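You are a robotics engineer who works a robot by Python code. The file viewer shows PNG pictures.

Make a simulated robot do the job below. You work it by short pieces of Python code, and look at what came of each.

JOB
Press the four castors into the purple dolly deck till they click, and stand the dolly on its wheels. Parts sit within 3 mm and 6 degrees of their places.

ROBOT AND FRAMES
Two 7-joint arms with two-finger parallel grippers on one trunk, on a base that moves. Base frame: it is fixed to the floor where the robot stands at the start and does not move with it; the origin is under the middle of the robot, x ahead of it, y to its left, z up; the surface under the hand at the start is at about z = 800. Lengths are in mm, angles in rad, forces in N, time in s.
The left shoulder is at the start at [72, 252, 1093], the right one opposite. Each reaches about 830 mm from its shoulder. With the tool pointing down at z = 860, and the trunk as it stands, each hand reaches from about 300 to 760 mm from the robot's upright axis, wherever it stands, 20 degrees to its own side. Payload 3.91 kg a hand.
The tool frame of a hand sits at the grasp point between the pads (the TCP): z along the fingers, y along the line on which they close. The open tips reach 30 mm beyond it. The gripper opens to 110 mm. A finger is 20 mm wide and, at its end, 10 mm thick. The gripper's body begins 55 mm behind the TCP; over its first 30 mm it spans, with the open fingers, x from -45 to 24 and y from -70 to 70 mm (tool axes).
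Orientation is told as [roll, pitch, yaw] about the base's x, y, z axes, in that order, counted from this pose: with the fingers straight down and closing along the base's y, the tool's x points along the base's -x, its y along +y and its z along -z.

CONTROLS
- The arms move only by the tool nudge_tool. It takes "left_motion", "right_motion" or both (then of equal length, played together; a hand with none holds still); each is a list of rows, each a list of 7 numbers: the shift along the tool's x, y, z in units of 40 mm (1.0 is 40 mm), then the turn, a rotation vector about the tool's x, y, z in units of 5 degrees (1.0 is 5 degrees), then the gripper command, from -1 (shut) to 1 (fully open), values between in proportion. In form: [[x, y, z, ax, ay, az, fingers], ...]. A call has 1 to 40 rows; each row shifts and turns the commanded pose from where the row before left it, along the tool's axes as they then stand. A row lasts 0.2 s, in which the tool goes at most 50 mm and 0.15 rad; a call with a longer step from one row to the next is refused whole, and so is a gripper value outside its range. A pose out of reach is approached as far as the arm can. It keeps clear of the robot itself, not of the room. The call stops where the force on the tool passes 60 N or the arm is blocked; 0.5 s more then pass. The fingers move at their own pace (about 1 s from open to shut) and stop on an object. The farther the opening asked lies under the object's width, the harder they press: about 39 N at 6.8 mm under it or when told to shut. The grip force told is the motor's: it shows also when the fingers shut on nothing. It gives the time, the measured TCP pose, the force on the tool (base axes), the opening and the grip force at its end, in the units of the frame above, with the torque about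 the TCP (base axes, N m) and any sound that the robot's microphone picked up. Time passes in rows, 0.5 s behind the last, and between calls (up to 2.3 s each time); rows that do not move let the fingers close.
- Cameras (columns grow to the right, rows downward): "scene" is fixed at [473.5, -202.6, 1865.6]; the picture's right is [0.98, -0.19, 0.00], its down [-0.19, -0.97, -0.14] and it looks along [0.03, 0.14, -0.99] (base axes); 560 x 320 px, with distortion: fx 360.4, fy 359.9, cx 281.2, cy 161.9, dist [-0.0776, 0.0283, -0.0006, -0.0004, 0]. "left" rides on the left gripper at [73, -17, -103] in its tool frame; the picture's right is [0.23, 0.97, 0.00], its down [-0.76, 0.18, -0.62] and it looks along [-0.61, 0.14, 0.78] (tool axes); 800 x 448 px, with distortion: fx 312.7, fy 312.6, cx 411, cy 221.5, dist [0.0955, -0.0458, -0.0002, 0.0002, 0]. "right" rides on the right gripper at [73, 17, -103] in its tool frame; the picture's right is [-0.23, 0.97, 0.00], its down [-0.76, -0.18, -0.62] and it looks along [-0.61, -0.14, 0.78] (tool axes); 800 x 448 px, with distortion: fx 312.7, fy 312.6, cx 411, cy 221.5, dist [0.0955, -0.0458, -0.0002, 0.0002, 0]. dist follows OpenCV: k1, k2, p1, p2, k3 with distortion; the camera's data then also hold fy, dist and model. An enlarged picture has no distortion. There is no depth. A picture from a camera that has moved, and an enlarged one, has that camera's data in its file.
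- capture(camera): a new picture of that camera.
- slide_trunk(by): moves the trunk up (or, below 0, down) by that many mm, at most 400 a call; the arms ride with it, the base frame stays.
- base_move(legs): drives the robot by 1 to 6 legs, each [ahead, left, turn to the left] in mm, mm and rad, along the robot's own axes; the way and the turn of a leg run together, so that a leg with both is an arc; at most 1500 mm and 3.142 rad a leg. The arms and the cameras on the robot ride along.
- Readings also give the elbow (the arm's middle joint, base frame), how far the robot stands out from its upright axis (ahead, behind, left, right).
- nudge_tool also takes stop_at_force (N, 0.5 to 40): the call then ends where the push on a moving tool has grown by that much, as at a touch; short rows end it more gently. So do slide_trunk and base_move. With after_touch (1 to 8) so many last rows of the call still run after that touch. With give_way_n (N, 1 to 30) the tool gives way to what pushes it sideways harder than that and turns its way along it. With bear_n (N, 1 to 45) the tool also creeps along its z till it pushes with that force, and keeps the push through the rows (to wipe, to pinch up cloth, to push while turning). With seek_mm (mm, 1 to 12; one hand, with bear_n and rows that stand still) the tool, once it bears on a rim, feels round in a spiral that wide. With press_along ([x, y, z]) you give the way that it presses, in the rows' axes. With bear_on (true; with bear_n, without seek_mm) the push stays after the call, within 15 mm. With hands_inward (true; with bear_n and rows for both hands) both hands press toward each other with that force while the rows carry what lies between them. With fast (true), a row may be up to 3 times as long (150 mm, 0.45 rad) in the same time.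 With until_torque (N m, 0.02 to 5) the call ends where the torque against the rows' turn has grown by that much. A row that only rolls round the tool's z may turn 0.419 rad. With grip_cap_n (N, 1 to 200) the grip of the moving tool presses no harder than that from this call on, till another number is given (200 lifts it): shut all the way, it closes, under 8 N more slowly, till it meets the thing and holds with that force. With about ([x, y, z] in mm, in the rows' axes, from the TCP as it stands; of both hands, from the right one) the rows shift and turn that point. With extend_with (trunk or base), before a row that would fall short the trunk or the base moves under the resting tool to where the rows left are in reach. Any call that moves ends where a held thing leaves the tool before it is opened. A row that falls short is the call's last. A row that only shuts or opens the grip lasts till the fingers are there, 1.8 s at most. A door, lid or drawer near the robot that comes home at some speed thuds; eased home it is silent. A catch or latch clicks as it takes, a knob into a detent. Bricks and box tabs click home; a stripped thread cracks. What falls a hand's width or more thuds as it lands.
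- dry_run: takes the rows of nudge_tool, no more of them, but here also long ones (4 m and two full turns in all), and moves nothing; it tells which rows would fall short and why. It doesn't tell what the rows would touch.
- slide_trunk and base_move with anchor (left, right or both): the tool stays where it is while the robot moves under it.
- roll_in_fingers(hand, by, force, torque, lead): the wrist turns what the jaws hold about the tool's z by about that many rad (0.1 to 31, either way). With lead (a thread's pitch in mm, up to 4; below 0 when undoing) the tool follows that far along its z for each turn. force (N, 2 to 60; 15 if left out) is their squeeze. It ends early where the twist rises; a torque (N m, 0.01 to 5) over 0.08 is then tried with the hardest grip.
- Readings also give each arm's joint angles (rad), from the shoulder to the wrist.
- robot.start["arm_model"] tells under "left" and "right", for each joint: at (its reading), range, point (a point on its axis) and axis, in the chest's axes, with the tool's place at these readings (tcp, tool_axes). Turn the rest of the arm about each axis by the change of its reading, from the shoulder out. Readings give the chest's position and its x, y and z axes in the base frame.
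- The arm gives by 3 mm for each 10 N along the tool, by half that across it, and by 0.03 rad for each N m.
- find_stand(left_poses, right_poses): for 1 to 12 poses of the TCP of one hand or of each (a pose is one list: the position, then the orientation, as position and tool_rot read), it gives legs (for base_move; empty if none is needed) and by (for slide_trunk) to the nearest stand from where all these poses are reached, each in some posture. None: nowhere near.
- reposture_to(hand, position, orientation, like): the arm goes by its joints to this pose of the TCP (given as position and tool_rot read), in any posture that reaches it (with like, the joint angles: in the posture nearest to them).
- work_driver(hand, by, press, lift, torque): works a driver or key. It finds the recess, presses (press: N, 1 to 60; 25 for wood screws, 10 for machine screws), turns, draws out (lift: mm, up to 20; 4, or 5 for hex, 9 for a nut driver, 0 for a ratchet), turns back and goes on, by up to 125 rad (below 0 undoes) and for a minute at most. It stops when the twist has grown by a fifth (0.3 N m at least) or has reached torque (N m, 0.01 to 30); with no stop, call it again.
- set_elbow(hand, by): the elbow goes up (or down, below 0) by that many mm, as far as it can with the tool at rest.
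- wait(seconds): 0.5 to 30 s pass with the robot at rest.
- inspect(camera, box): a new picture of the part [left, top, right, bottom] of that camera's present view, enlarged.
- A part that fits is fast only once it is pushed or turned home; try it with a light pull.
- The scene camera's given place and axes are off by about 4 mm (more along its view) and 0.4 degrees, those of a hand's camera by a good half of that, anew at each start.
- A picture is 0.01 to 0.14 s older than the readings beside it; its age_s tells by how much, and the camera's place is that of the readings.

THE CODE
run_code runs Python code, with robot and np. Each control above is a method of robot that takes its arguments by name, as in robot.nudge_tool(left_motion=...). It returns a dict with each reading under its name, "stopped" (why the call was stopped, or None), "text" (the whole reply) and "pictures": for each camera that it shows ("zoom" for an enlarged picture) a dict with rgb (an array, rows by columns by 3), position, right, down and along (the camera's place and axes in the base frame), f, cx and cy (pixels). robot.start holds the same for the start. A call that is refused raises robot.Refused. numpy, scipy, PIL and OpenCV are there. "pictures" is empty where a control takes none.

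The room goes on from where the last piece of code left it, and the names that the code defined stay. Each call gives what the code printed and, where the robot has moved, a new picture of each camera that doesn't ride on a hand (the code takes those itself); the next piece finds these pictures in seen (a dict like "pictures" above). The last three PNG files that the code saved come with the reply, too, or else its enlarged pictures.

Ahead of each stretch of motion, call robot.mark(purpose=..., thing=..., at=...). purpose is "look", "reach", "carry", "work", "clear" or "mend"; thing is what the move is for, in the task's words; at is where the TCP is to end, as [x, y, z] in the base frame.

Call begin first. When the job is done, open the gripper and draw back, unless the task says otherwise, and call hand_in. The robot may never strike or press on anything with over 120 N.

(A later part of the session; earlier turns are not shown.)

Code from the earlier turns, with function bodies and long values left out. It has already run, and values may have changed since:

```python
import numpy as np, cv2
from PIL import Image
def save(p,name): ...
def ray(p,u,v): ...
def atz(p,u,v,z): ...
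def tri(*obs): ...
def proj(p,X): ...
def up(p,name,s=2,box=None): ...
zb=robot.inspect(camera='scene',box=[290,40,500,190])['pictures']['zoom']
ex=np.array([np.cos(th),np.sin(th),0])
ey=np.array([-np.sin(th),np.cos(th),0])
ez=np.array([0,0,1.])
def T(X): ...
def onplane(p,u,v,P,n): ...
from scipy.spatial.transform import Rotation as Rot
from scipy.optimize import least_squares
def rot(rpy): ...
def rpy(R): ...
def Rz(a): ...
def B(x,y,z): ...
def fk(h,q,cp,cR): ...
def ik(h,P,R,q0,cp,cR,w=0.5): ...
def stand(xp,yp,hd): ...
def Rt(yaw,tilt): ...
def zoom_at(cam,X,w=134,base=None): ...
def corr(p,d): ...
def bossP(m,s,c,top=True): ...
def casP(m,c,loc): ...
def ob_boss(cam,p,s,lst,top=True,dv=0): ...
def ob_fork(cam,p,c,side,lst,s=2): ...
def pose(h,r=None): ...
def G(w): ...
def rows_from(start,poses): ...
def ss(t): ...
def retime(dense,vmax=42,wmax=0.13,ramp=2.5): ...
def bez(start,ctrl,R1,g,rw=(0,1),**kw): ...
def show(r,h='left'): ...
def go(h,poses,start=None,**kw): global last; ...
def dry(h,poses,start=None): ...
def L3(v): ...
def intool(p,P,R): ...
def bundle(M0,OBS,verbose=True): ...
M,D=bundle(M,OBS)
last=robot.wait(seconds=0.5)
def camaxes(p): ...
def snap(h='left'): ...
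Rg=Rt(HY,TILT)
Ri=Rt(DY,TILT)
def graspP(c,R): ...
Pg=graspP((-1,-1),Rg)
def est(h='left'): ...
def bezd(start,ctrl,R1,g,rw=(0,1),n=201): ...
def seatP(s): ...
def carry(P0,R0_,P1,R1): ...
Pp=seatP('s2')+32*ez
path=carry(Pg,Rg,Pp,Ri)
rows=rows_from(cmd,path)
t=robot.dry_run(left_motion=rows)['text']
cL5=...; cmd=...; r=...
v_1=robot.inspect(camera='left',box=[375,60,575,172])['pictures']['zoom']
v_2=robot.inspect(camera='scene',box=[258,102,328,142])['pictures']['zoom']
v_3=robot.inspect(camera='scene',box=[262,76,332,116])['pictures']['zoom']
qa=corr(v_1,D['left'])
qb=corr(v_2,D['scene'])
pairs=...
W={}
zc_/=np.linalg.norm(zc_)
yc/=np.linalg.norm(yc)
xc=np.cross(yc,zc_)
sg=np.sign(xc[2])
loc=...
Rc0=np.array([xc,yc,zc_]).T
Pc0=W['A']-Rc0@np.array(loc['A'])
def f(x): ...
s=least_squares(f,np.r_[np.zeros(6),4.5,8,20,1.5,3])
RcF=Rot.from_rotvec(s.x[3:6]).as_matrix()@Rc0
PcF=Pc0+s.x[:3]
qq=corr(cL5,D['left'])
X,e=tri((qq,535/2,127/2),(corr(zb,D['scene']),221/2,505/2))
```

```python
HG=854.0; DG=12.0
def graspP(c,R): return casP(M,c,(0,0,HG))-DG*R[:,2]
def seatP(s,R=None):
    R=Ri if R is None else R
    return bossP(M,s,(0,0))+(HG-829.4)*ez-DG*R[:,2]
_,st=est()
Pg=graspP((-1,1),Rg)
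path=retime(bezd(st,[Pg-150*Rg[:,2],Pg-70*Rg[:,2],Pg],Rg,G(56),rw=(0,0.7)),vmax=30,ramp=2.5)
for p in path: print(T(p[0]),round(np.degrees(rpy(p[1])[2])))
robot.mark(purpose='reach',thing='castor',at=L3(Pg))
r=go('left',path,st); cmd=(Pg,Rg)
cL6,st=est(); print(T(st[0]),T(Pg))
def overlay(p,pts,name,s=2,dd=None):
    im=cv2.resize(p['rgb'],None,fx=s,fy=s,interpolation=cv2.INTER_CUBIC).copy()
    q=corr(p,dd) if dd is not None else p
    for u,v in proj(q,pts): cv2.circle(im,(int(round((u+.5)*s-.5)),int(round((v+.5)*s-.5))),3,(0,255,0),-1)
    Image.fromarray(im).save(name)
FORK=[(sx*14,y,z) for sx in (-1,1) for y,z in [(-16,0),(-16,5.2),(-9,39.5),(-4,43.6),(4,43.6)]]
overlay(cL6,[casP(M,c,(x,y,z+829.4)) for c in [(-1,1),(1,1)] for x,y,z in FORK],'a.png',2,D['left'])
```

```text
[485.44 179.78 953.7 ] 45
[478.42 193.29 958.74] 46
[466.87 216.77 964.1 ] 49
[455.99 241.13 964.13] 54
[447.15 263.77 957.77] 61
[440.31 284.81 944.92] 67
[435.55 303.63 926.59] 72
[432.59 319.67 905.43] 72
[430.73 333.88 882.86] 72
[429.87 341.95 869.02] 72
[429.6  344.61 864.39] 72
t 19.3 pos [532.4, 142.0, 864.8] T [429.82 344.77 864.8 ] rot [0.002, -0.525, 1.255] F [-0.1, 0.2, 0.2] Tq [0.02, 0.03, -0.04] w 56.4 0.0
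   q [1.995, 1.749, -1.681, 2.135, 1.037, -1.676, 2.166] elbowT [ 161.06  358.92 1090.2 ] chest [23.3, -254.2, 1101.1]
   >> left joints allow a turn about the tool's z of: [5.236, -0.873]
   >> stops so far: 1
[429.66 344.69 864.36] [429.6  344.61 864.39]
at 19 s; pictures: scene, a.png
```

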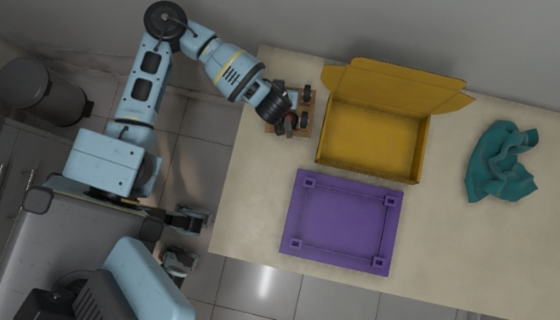

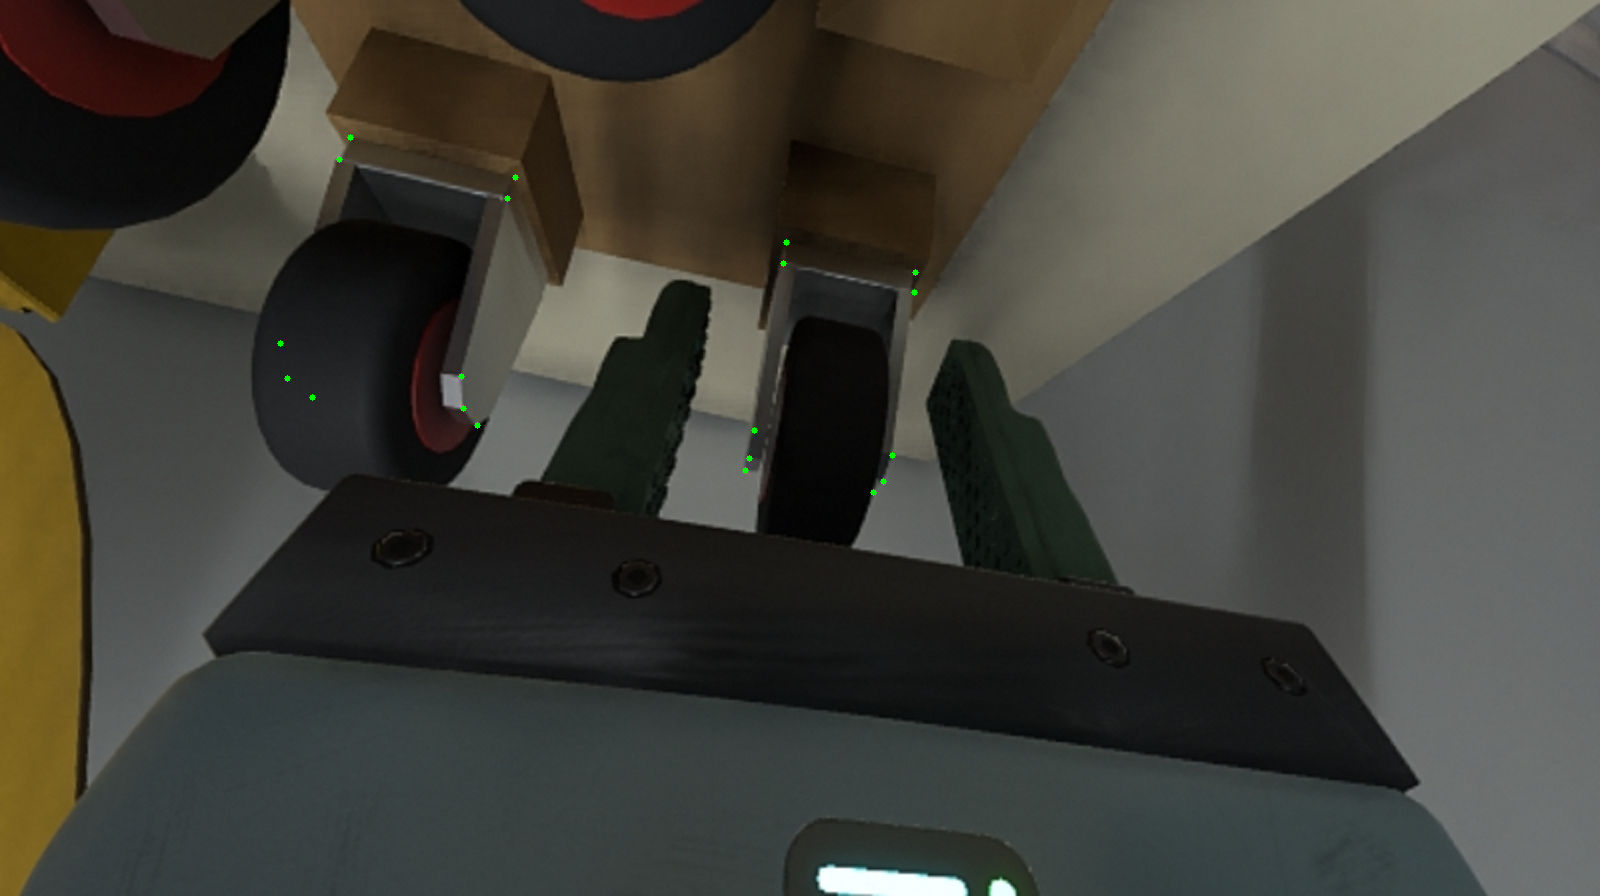

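```python
r=go('left',[(Pg,Rg,-1)],cmd)
za=robot.inspect(camera='left',box=[320,80,520,192])['pictures']['zoom']
robot.mark(purpose='carry',thing='castor',at=L3(seatP('s2')))
r=go('left',[(Pg+ez*d,Rg,-1) for d in (2,6,10)],cmd,stop_at_force=15); cmd=(Pg+10*ez,Rg)
zb_=robot.inspect(camera='left',box=[320,80,520,192])['pictures']['zoom']
Image.fromarray(np.vstack([za['rgb'],zb_['rgb']])).save('a.png')
```

```text
t 20.1 pos [532.4, 141.9, 865.0] T [429.86 344.68 865.  ] rot [0.002, -0.525, 1.255] F [-0.6, -0.1, 0.2] Tq [0.0, 0.02, -0.03] w 27.3 38.9
   q [1.995, 1.749, -1.679, 2.135, 1.037, -1.676, 2.164] elbowT [ 158.2   360.93 1090.7 ] chest [23.2, -254.1, 1101.1]
   >> left_mean force: [0.29, 0.05, 0.32]
   >> right_mean force: [0.04, -0.25, -0.02]
   >> left joints allow a turn about the tool's z of: [5.236, -0.873]
   >> stops so far: 1
t 21.1 pos [532.3, 141.8, 875.1] T [429.81 344.55 875.1 ] rot [0.002, -0.525, 1.255] F [0.6, 0.2, -0.5] Tq [0.01, -0.03, -0.01] w 27.3 39.4
   q [2.004, 1.756, -1.655, 2.14, 1.051, -1.7, 2.15] elbowT [ 157.84  360.01 1091.4 ] chest [23.3, -254.1, 1101.1]
   >> left joints allow a turn about the tool's z of: [5.061, -0.873]
   >> stops so far: 1
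at 21 s; pictures: scene, a.png
```

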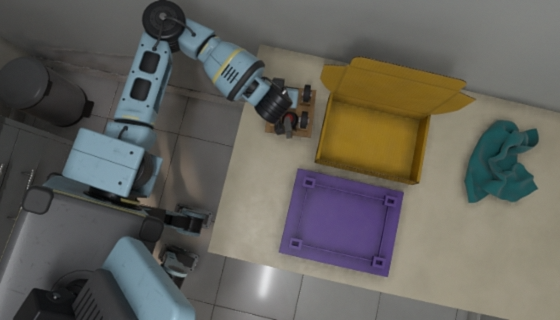

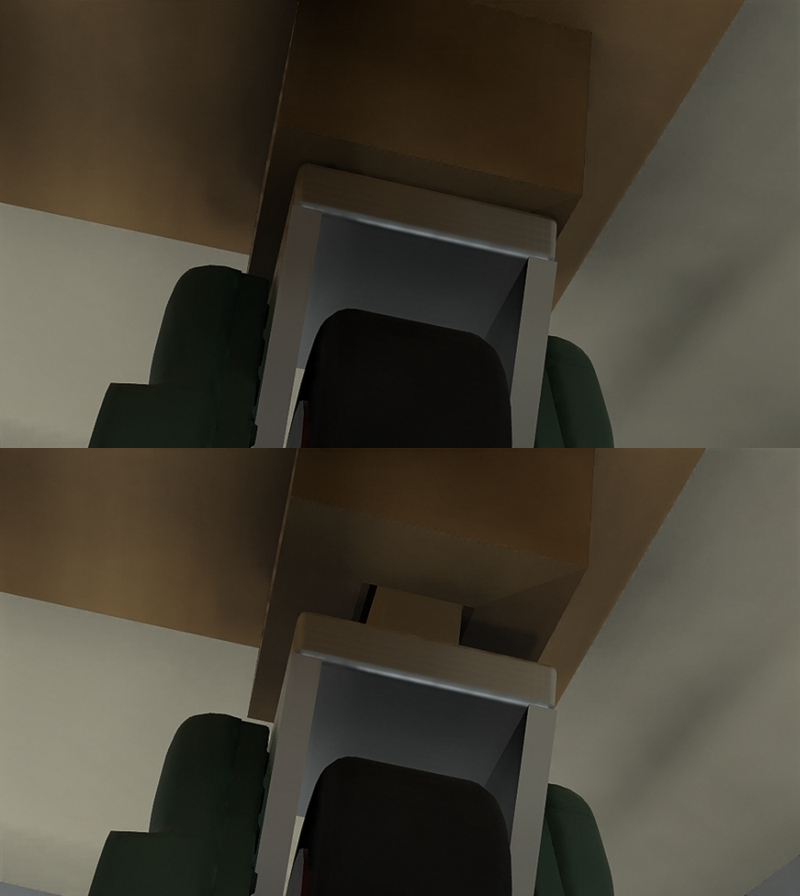

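```python
def line(P0,P1,R,g,n=20): return [(P0+(P1-P0)*t,R,g) for t in np.linspace(0,1,n)]
def carry(P0,R0_,Pgz,P1,R1,yv=40):
    a=np.array([P0[0],P0[1],Pgz+42])
    dense=line(P0,a,R0_,-1)+bezd((a,R0_),[a+65*ez,B(T(a)[0],yv,965),P1+70*ez-50*ey-40*ex,P1],R1,-1,rw=(0.08,0.98))[1:]
    return retime(dense,vmax=30,wmax=0.11,ramp=4)
Pp=seatP('s2')+28*ez
path=carry(cmd[0],Rg,Pg[2],Pp,Ri)
for p in path: print(T(p[0]),round(np.degrees(rpy(p[1])[2])))
rows=rows_from(cmd,path); t=robot.dry_run(left_motion=rows)['text']; print(t)
if 'every row is in reach' in t:
    r=go('left',path,cmd); cmd=(Pp,Ri)
    cL5,st=est(); print(T(st[0]),T(Pp)); save(cL5,'a.png')
    w_1=robot.inspect(camera='left',box=[320,50,520,162])['pictures']['zoom']; up(w_1,'b.png')
```

```text
[429.6  344.61 877.99] 72
[429.6  344.61 888.78] 72
[429.6  344.6  906.77] 72
[430.58 331.13 926.87] 72
[434.94 305.51 939.  ] 70
[442.37 278.76 946.51] 65
[452.6  252.38 951.7 ] 60
[465.51 226.94 955.38] 54
[480.38 203.7  957.86] 48
[496.67 182.97 959.44] 42
[514.35 164.38 960.32] 36
[533.42 147.72 960.63] 30
[553.9  132.89 960.39] 24
[575.85 119.84 959.62] 18
[599.35 108.59 958.27] 12
[624.55  99.2  956.27] 6
[651.63  91.84 953.44] 0
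[679.74  86.96 949.68] -6
[708.01  84.78 944.84] -11
[736.09  85.46 938.6 ] -16
[763.37  89.28 930.36] -20
[785.6   95.73 920.57] -23
[799.3  102.55 911.18] -24
[805.7  107.66 904.19] -24
[807.36 109.53 901.6 ] -24
every row is in reach
t 26.4 pos [783.5, -226.8, 902.1] T [808.39 108.66 902.1 ] rot [0.0, -0.525, -0.409] F [0.1, 0.4, -0.2] Tq [-0.01, 0.02, 0.05] w 27.3 38.9
   q [2.014, 0.813, -1.499, 1.229, 1.241, -1.107, 0.565] elbowT [ 429.67  226.67 1071.6 ] chest [22.3, -255.3, 1101.7]
   >> left joints allow a turn about the tool's z of: [3.491, -2.443]
   >> stops so far: 1
[807.75 108.99 901.7 ] [807.36 109.53 901.6 ]
at 26 s; pictures: scene, a.png, b.png
```

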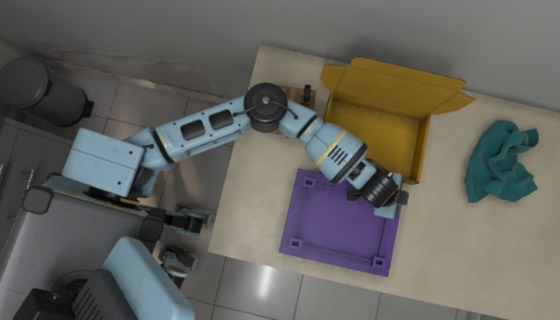

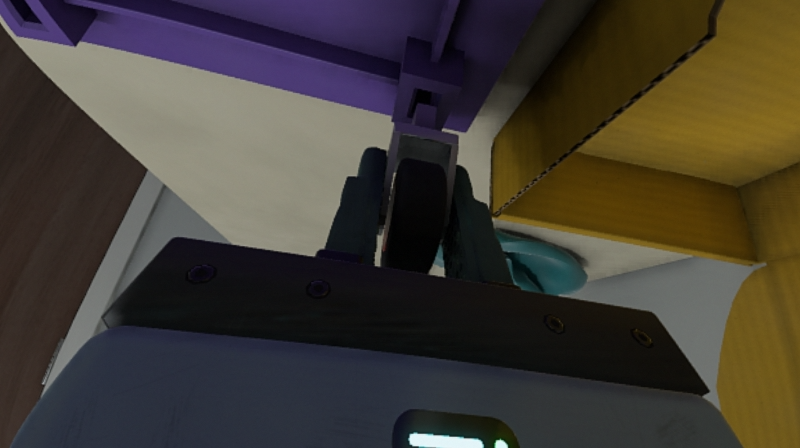

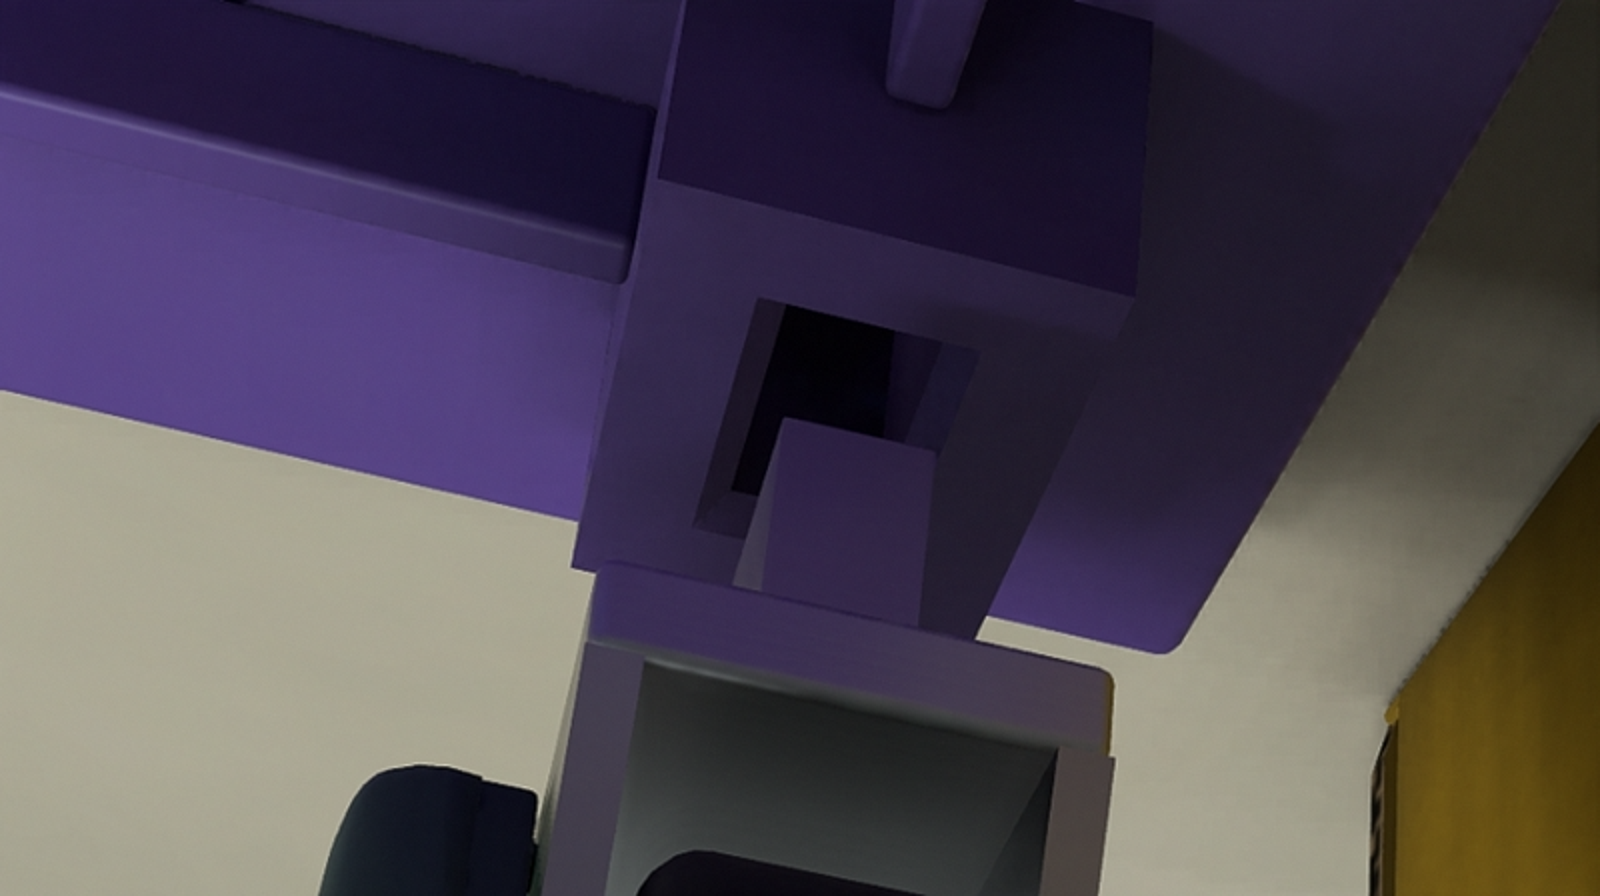

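```python
def fitpos(q,pts,P0,R,s=2,free_rot=False):
    def f(x):
        Rr=Rot.from_rotvec(x[3:]).as_matrix()@R if free_rot else R
        return (proj(q,[P0+x[:3]+Rr@np.array(a,float) for a,_ in pts])-((np.array([b for _,b in pts])+.5)/s-.5)).ravel()
    o=least_squares(f,np.zeros(6 if free_rot else 3)); return P0+o.x[:3],np.degrees(o.x[3:]),np.abs(o.fun).max()
q=corr(w_1,D['left']); Rd=Rz(M['yaw'])
bp=[((-17,-14,0),(658,178)),((-17,14,0),(1134,297)),((17,-14,0),(571,567)),((-17,14,-21.6),(1153,22)),((-10.3,-6.5,0),(759,297)),((-10.3,6.5,0),(980,351)),((10.3,-6.5,0),(692,527))]
cp_=[((-16,-14,5),(586,640)),((-16,14,5),(1114,759)),((-16,-11,5),(645,655)),((-16,11,5),(1057,746)),((-8,-4,-18.6),(783,417)),((-8,4,-18.6),(937,454))]
for fr in (False,True):
    a=fitpos(q,bp,bossP(M,'s2',(0,0)),Rd,free_rot=fr); b=fitpos(q,cp_,bossP(M,'s2',(0,0)),Rd,free_rot=fr)
    print(T(a[0]),a[1:],T(b[0]),b[1:],T(b[0]-a[0]))
print(T(bossP(M,'s2',(0,0))))
for uv in [(783,417),(937,454)]: print(T(onplane(q,uv[0]/2,uv[1]/2,b[0]-8*ex,ex)))
```

```text
[814.31 109.75 840.04] (array([], dtype=float64), np.float64(2.1960233422812507)) [811.1  109.74 868.25] (array([], dtype=float64), np.float64(5.574875893053331)) [-3.22 -0.01 28.21]
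[814.28 109.76 840.05] (array([-0.12,  0.36, -0.02]), np.float64(2.0900349960367066)) [786.6  109.41 859.16] (array([ 42.57, 112.33,  14.79]), np.float64(6.9605302621055785)) [-27.68  -0.34  19.11]
[813.36 109.54 838.61]
[778.6  102.04 871.96]
[778.6  109.15 871.96]
at 26 s; pictures: none, as the robot has not moved
```

```python
b=fitpos(q,cp_[:4],bossP(M,'s2',(0,0))+28*ez,Rd); print(T(b[0]),b[1:],T(b[0]-a[0]))
b2=fitpos(q,cp_[:2],bossP(M,'s2',(0,0))+28*ez,Rd); print(T(b2[0]),b2[1:],T(b2[0]-a[0]))
for uv in [(783,417),(937,454),(762,590),(920,624)]: print(T(onplane(q,uv[0]/2,uv[1]/2,b2[0]-8*ex,ex)-b2[0]))
for uv in [(786,303),(942,342),(732,490)]: print(T(atz(q,uv[0]/2,uv[1]/2,a[0][2]-2)-a[0]))
print('expected from grasp',T(st[0]+DG*Ri[:,2]-(HG-829.4)*ez))
def bright(p,name,s=2,gam=.6):
    im=(255*(p['rgb']/255.)**gam).astype(np.uint8); Image.fromarray(cv2.resize(im,None,fx=s,fy=s,interpolation=cv2.INTER_CUBIC)).save(name)
w_2=robot.inspect(camera='left',box=[360,72,494,147])['pictures']['zoom']; bright(w_2,'a.png')
zs_=robot.inspect(camera='scene',box=[365,182,425,216])['pictures']['zoom']; up(zs_,'b.png')
```

```text
[812.78 110.02 867.11] (array([], dtype=float64), np.float64(0.5919930424414588)) [-1.49  0.26 27.06]
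[812.46 109.97 867.34] (array([], dtype=float64), np.float64(0.26506566168046675)) [-1.82  0.22 27.29]
[ -8.    -4.51 -19.35]
[ -8.     4.71 -19.36]
[-8.   -4.41 -7.03]
[-8.    4.72 -7.19]
[-8.26 -4.8  -2.  ]
[-8.23  4.87 -2.  ]
[ 8.39 -4.59 -2.  ]
expected from grasp [813.75 109.01 866.71]
at 26 s; pictures: a.png, b.png
```

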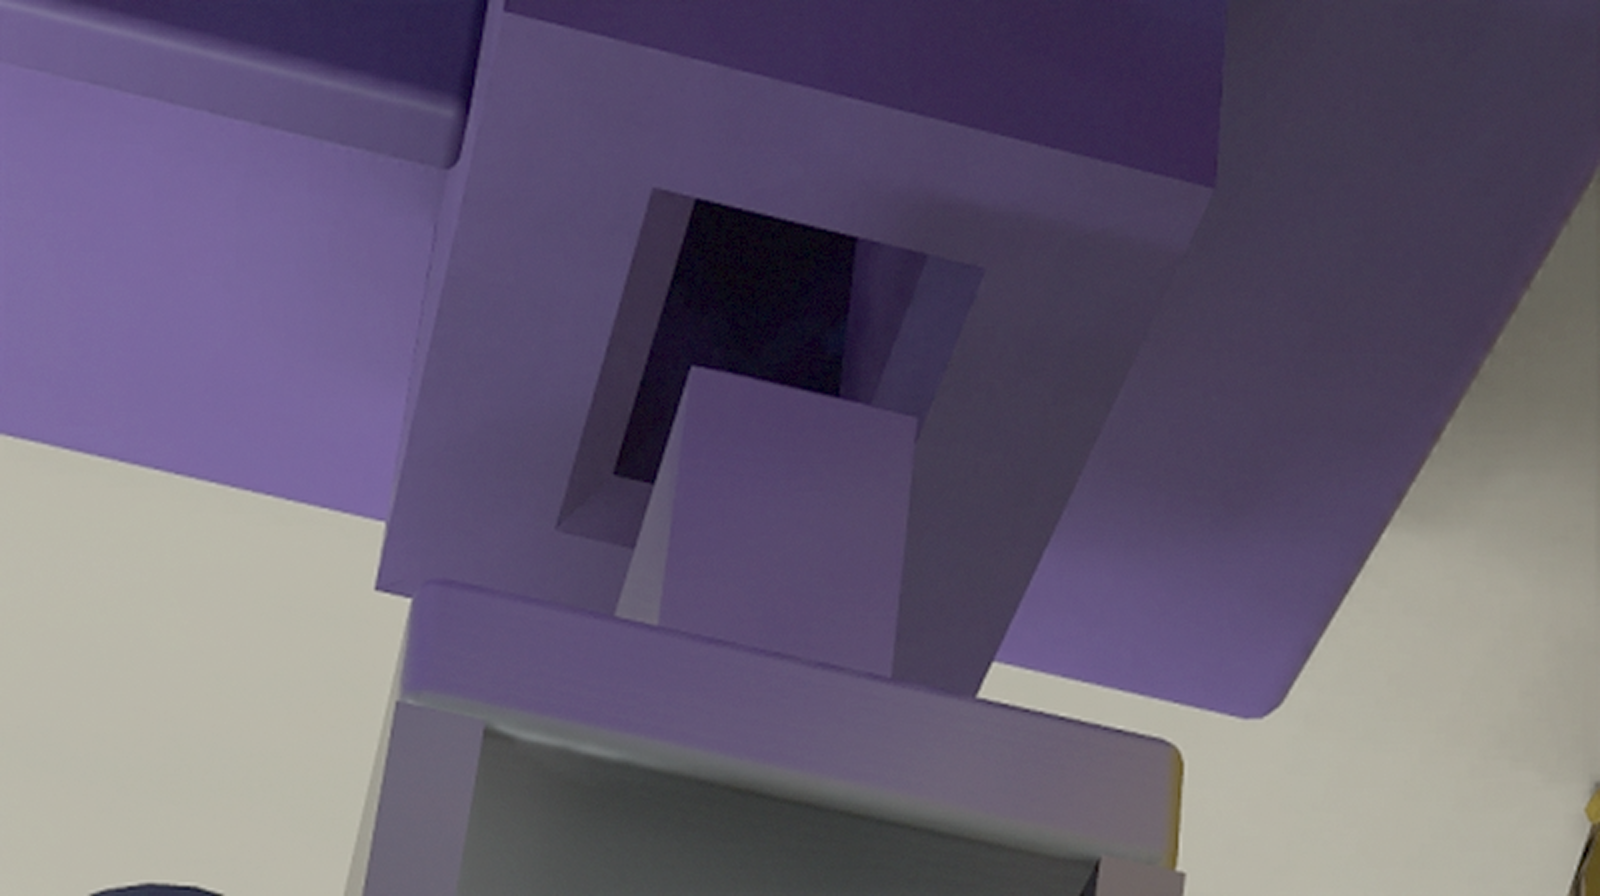

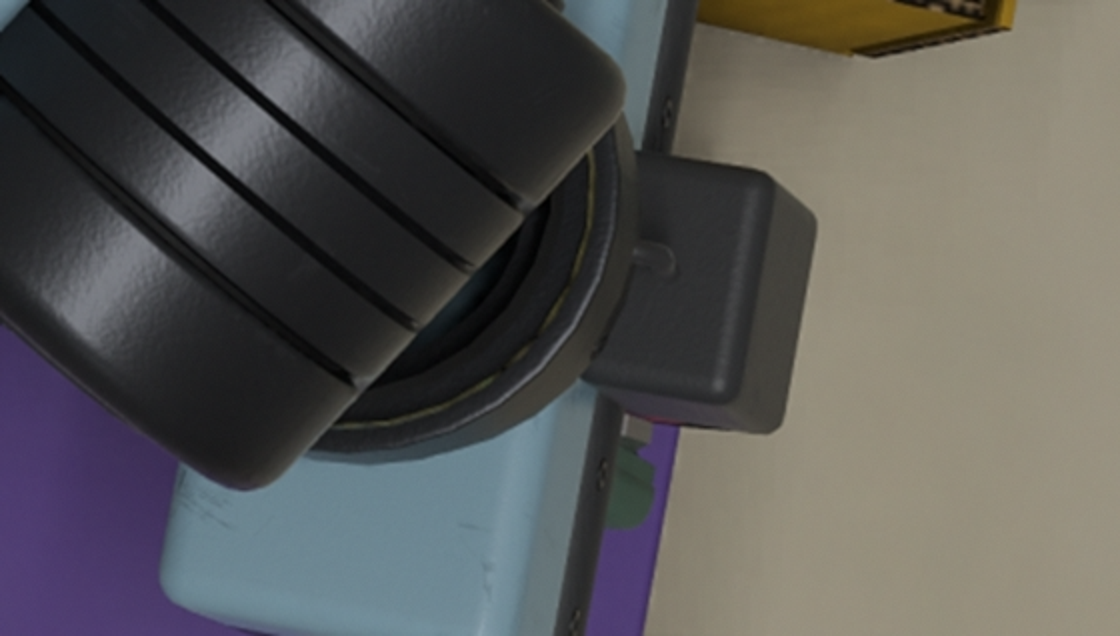

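```python
Ph=cmd[0]+1.2*ex-0.2*ey
robot.mark(purpose='work',thing='castor',at=L3(Ph-27.2*ez))
r=go('left',[(Ph-ez*d,Ri,-1) for d in (3,7,11,15,19,22,25,27.5)],cmd,stop_at_force=12)
p,st=est(); print(T(st[0]),T(st[0]-Ph))
w_3=robot.inspect(camera='left',box=[320,70,520,182])['pictures']['zoom']; bright(w_3,'a.png',1)
```

```text
t 28.5 pos [783.1, -226.4, 876.2] T [807.87 108.87 876.2 ] rot [0.002, -0.525, -0.411] F [1.0, 1.3, 3.2] Tq [0.0, -0.02, -0.02] w 27.3 39.0
   q [1.997, 0.806, -1.55, 1.211, 1.241, -1.04, 0.579] elbowT [ 427.16  223.92 1066.  ] chest [22.0, -255.3, 1101.2]
   >> left joints allow a turn about the tool's z of: [3.491, -2.443]
   >> stops so far: 1
[808.19 109.34 877.05] [ -0.37   0.01 -24.55]
at 29 s; pictures: scene, a.png
```

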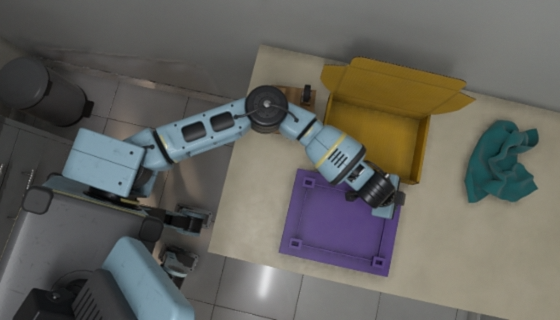

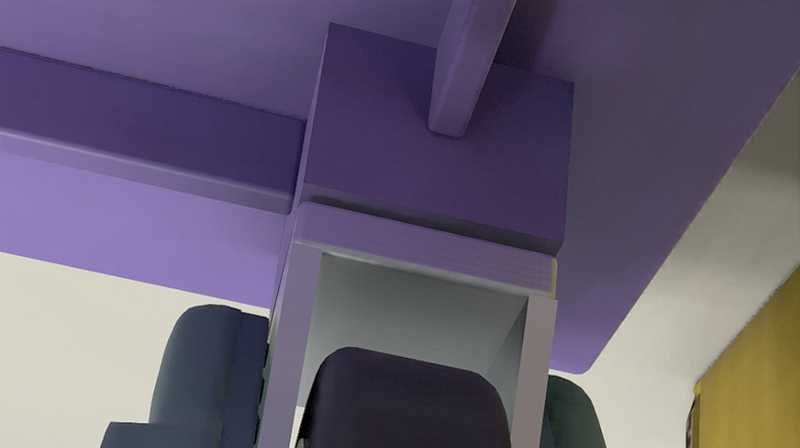

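```python
cmd=(Ph-27.5*ez,Ri)
r=go('left',[(cmd[0]-ez*d+ex*d*0.12,Ri,-1) for d in (2.5,5,7.5,10,12)],cmd,stop_at_force=32)
cmd=(cmd[0]-12*ez+1.44*ex,Ri)
p,st=est(); print(T(st[0]),T(st[0]-Ph))
w_4=robot.inspect(camera='left',box=[320,70,520,182])['pictures']['zoom']; bright(w_4,'a.png',1)
```

```text
t 29.8 pos [784.6, -227.0, 875.2] T [809.48 108.93 875.2 ] rot [-0.001, -0.525, -0.408] F [-3.3, 3.7, 19.4] Tq [0.17, 0.27, -0.02] w 27.3 38.8
   q [1.99, 0.801, -1.543, 1.201, 1.241, -1.037, 0.574] elbowT [ 430.92  222.85 1062.2 ] chest [21.7, -254.3, 1101.8]
   >> left joints allow a turn about the tool's z of: [3.491, -2.443]
   >> heard: snap
   >> stops so far: 1
[808.77 108.54 875.1 ] [  0.21  -0.78 -26.49]
at 30 s; pictures: scene, a.png
```

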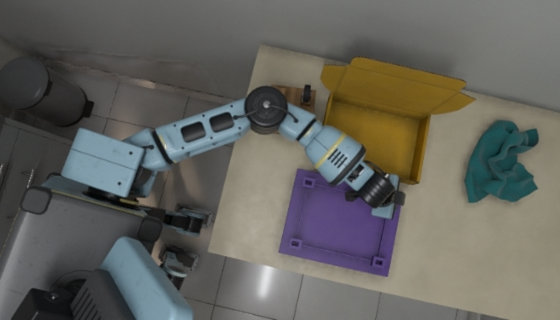

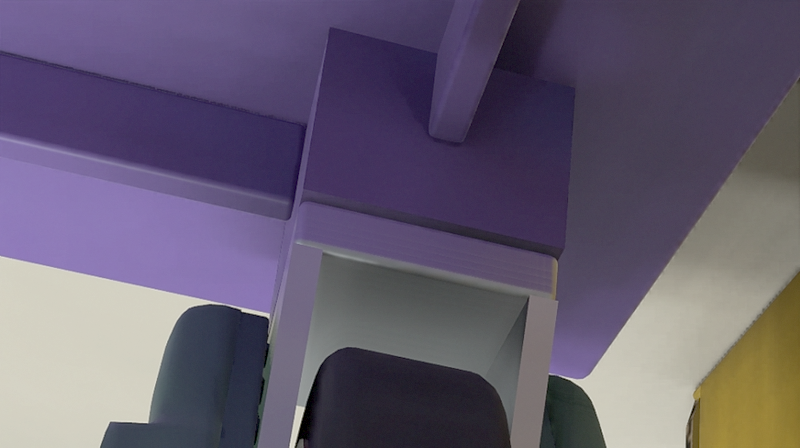

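```python
w_5=robot.inspect(camera='left',box=[330,70,510,171])['pictures']['zoom']; bright(w_5,'a.png',2)
```

```text
at 30 s; pictures: a.png
```

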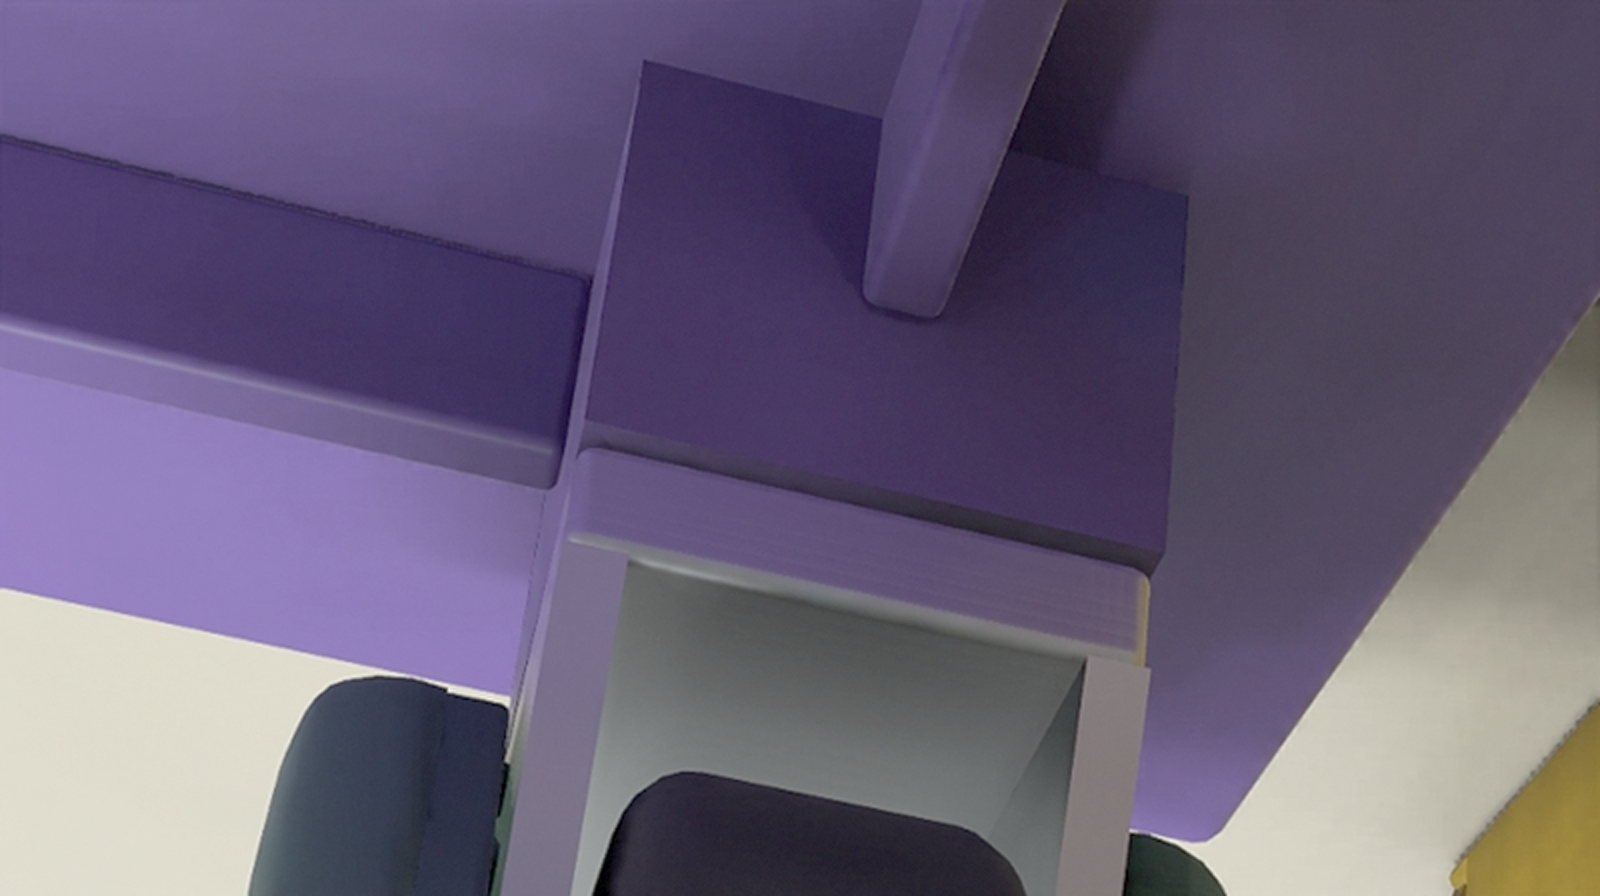

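```python
Pu=Ph-20*ez
r=go('left',[(Ph-30*ez,Ri,-1),(Ph-23*ez,Ri,-1)]+[(Pu,Ri,-1)]*4,cmd); cmd=(Pu,Ri)
p,st=est(); print(T(st[0]),T(st[0]-Ph))
w_6=robot.inspect(camera='left',box=[330,70,510,171])['pictures']['zoom']; bright(w_6,'a.png',2)
```

```text
t 31.1 pos [784.7, -227.0, 880.9] T [809.57 108.97 880.9 ] rot [0.01, -0.535, -0.413] F [-1.3, -0.2, -6.9] Tq [0.11, -0.45, 0.01] w 27.3 39.3
   q [1.998, 0.808, -1.539, 1.222, 1.223, -1.049, 0.586] elbowT [ 427.57  226.72 1064.8 ] chest [23.2, -253.3, 1100.1]
   >> left_mean force: [-0.05, -0.52, -6.52]
   >> right_mean force: [-0.27, 0.14, -0.07]
   >> left joints allow a turn about the tool's z of: [3.491, -2.443]
   >> stops so far: 1
[808.82 109.36 880.38] [  0.26   0.03 -21.22]
at 31 s; pictures: scene, a.png
```

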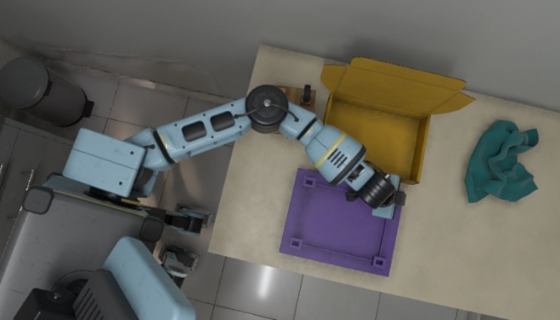

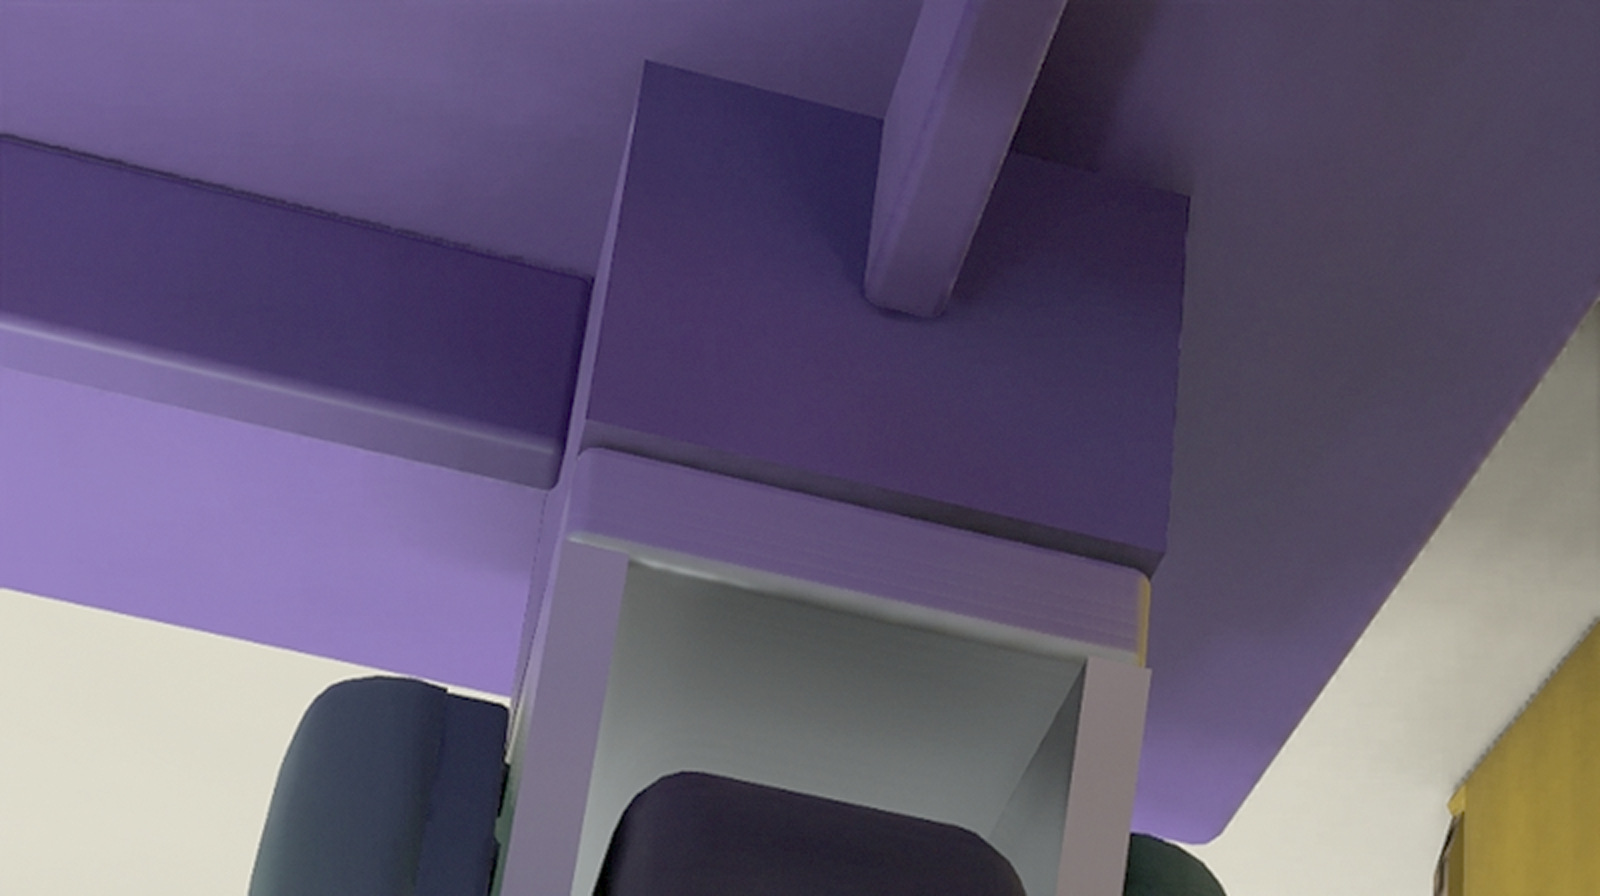

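```python
Ps=Ph-26.2*ez
robot.mark(purpose='clear',thing='castor',at=L3(Ps-60*Ri[:,2]))
r=go('left',[(Ph-24*ez,Ri,-1),(Ps,Ri,-1),(Ps,Ri,G(56))],cmd); cmd=(Ps,Ri)
OFF=Ps-seatP('s2'); print('offset',T(OFF))
def back_to(Ps,Pg,Rg):
    a=Ps-45*Ri[:,2]
    dense=line(Ps,a,Ri,G(56))+bezd((a,Ri),[a-110*Ri[:,2],B(540,110,990),Pg-190*Rg[:,2],Pg-45*Rg[:,2]],Rg,G(56),rw=(0.03,0.9))[1:]+line(Pg-45*Rg[:,2],Pg,Rg,G(56))[1:]
    return retime(dense,vmax=38,wmax=0.13,ramp=3.5)
Pg=graspP((1,1),Rg); path=back_to(Ps,Pg,Rg)
for p in path: print(T(p[0]),round(np.degrees(rpy(p[1])[2])))
t=robot.dry_run(left_motion=rows_from(cmd,path))['text']; print(t)
if 'every row is in reach' in t and last['left_gripper_width']>50:
    robot.mark(purpose='reach',thing='castor',at=L3(Pg))
    r=go('left',path,cmd); cmd=(Pg,Rg)
    cL6,st=est(); print(T(st[0]),T(Pg))
    overlay(cL6,[casP(M,c,(x,y,z+829.4)) for c in [(1,1)] for x,y,z in FORK],'a.png',2,D['left'])
```

```text
t 32.2 pos [783.5, -227.5, 876.4] T [808.68 108.02 876.4 ] rot [-0.002, -0.525, -0.41] F [0.5, 0.3, 0.4] Tq [0.0, 0.0, 0.0] w 56.6 0.1
   q [1.988, 0.808, -1.532, 1.213, 1.237, -1.044, 0.574] elbowT [ 427.9   224.25 1062.6 ] chest [22.7, -253.2, 1100.2]
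   >> left joints allow a turn about the tool's z of: [3.491, -2.443]
   >> stops so far: 1
offset [ 1.2 -0.2  1.8]
[805.86 109.32 880.07] -24
[797.77 109.3  894.09] -24
[784.22 109.27 917.41] -24
[758.7  109.75 944.99] -22
[726.64 112.4  964.27] -16
[698.39 117.01 975.5 ] -9
[674.56 122.84 982.51] -1
[653.35 129.84 987.34] 6
[634.01 137.99 990.74] 13
[616.17 147.36 993.03] 21
[599.59 158.05 994.34] 28
[584.11 170.24 994.68] 36
[569.61 184.23 993.89] 43
[555.99 200.52 991.65] 51
[543.12 220.16 987.15] 58
[530.66 245.86 978.09] 65
[520.41 277.58 960.69] 71
[514.82 305.88 936.45] 72
[512.02 328.49 906.42] 72
[510.67 341.94 883.08] 72
[509.86 349.99 869.06] 72
[509.59 352.67 864.39] 72
every row is in reach
t 37.1 pos [608.5, 117.7, 864.0] T [509.26 353.25 864.  ] rot [-0.001, -0.523, 1.256] F [-0.2, 0.6, 0.1] Tq [-0.03, 0.0, -0.02] w 56.6 0.1
   q [2.026, 1.529, -1.684, 1.859, 1.063, -1.66, 2.107] elbowT [ 232.03  352.62 1085.3 ] chest [22.1, -253.7, 1102.2]
   >> left joints allow a turn about the tool's z of: [5.061, -0.873]
   >> stops so far: 1
[509.61 354.05 864.6 ] [509.59 352.67 864.39]
at 37 s; pictures: scene, a.png
```

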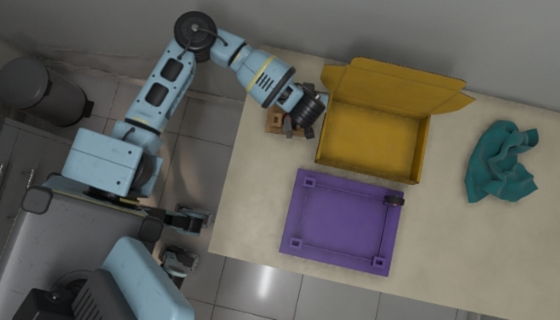

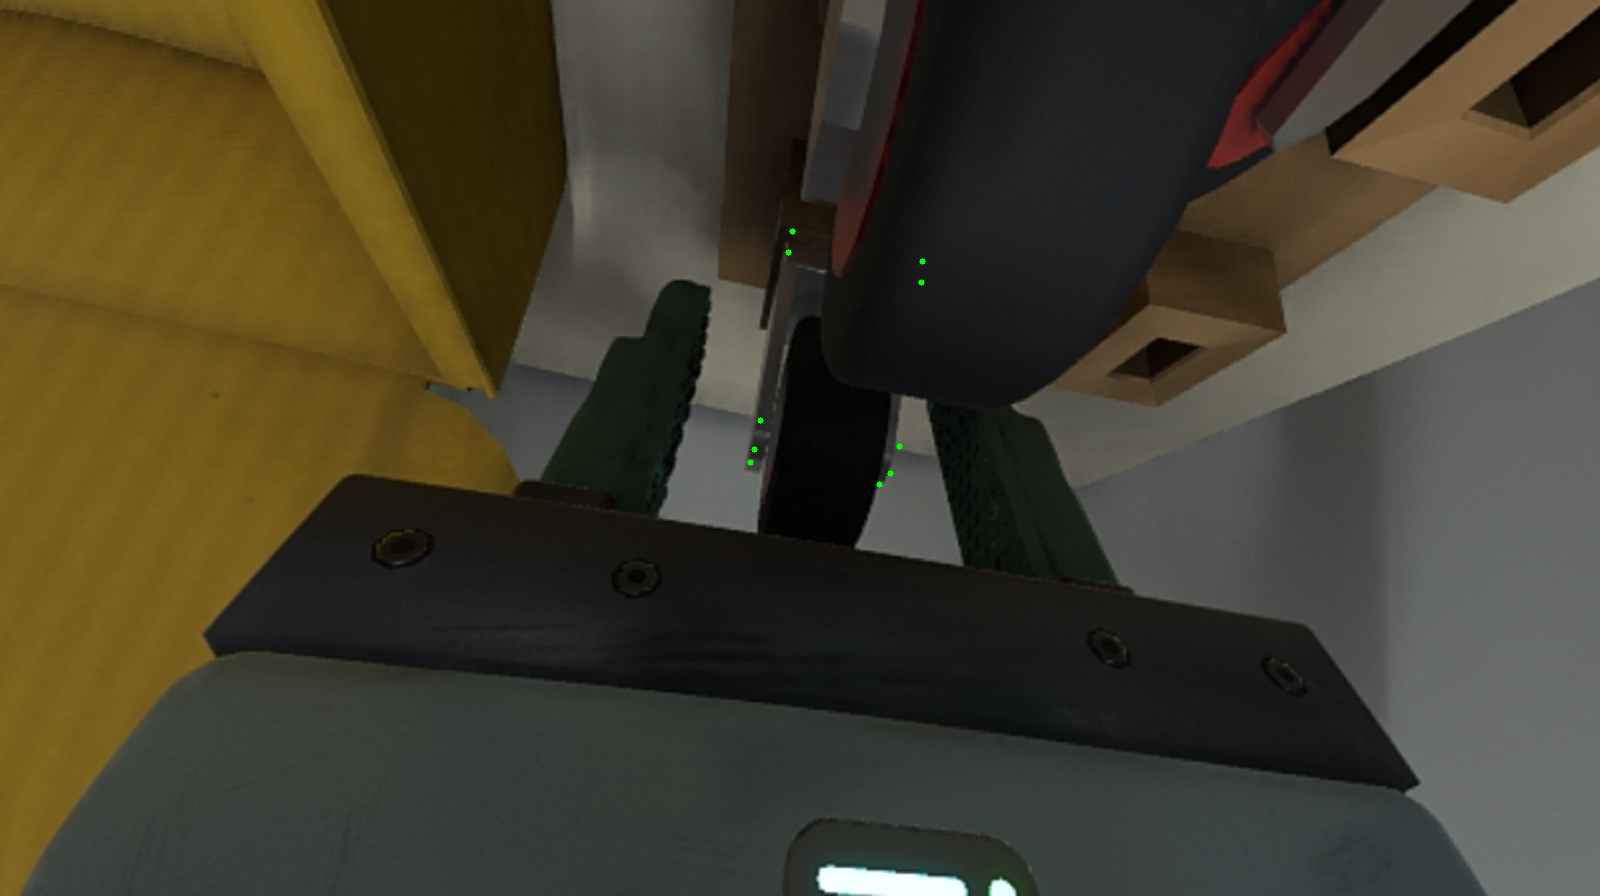

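```python
r=go('left',[(Pg,Rg,-1)],cmd)
Pp=seatP('s4')+OFF+26*ez
a=Pg+55*ez
dense=line(Pg,a,Rg,-1)+bezd((a,Rg),[a+100*ez,B(515,130,985),Pp+80*ez+20*ey-50*ex,Pp],Ri,-1,rw=(0.12,0.98))[1:]
path=retime(dense,vmax=31,wmax=0.11,ramp=5)
for p in path: print(T(p[0]),round(np.degrees(rpy(p[1])[2])))
t=robot.dry_run(left_motion=rows_from(cmd,path))['text']; print(t)
clear=min(np.hypot(T(p[0])[1]+6-279,p[0][2]-56-863) for p in dense); print('stem to neighbour axle',clear)
if 'every row is in reach' in t and 26<last['left_gripper_width']<29 and clear>43:
    robot.mark(purpose='carry',thing='castor',at=L3(seatP('s4')))
    r=go('left',path,cmd); cmd=(Pp,Ri)
    cL5,st=est(); print(T(st[0]),T(Pp))
    w_1=robot.inspect(camera='left',box=[320,45,520,157])['pictures']['zoom']; bright(w_1,'b.png')
```

```text
t 37.8 pos [608.5, 117.7, 863.9] T [509.26 353.25 863.9 ] rot [-0.001, -0.523, 1.256] F [0.0, -0.2, 0.4] Tq [-0.01, 0.03, 0.01] w 27.3 39.5
   q [2.026, 1.529, -1.684, 1.861, 1.063, -1.66, 2.107] elbowT [ 232.03  352.62 1085.3 ] chest [22.2, -253.6, 1102.2]
   >> left_mean force: [0.05, -0.25, 0.18]
   >> right_mean force: [-0.01, -0.26, 0.04]
   >> left joints allow a turn about the tool's z of: [5.061, -0.873]
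   >> stops so far: 1
[509.59 352.67 867.37] 72
[509.59 352.67 876.29] 72
[509.59 352.67 891.15] 72
[509.59 352.67 911.97] 72
[509.81 349.13 938.27] 72
[512.35 330.35 960.62] 72
[518.16 304.15 973.17] 69
[526.47 276.46 980.  ] 64
[536.72 248.81 983.67] 59
[548.27 222.3  985.33] 53
[560.59 197.46 985.68] 47
[573.7  173.72 985.15] 41
[587.65 150.79 983.93] 35
[602.45 128.46 982.12] 28
[618.15 106.61 979.76] 22
[634.84  85.13 976.82] 16
[652.61  63.92 973.28] 10
[671.61  42.89 969.  ] 4
[691.94  22.04 963.81] -2
[713.06   2.04 957.64] -7
[734.77 -16.86 950.21] -13
[756.91 -34.44 941.03] -18
[776.91 -48.74 930.5 ] -21
[792.03 -58.35 919.95] -23
[802.05 -63.91 910.5 ] -24
[807.37 -66.43 903.81] -24
[808.97 -67.1  901.4 ] -24
every row is in reach
stem to neighbour axle 60.52309961939193
t 43.7 pos [712.9, -388.4, 901.2] T [809.01 -67.68 901.2 ] rot [0.0, -0.523, -0.412] F [-0.1, 0.2, -1.6] Tq [-0.03, 0.03, 0.0] w 27.3 39.1
   q [2.056, 0.485, -1.578, 1.199, 1.148, -1.178, 0.885] elbowT [ 475.42  128.15 1084.1 ] chest [22.7, -253.6, 1102.9]
   >> left joints allow a turn about the tool's z of: [3.84, -2.269]
   >> stops so far: 1
[809.04 -67.61 900.81] [808.97 -67.1  901.4 ]
at 44 s; pictures: scene, b.png
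```

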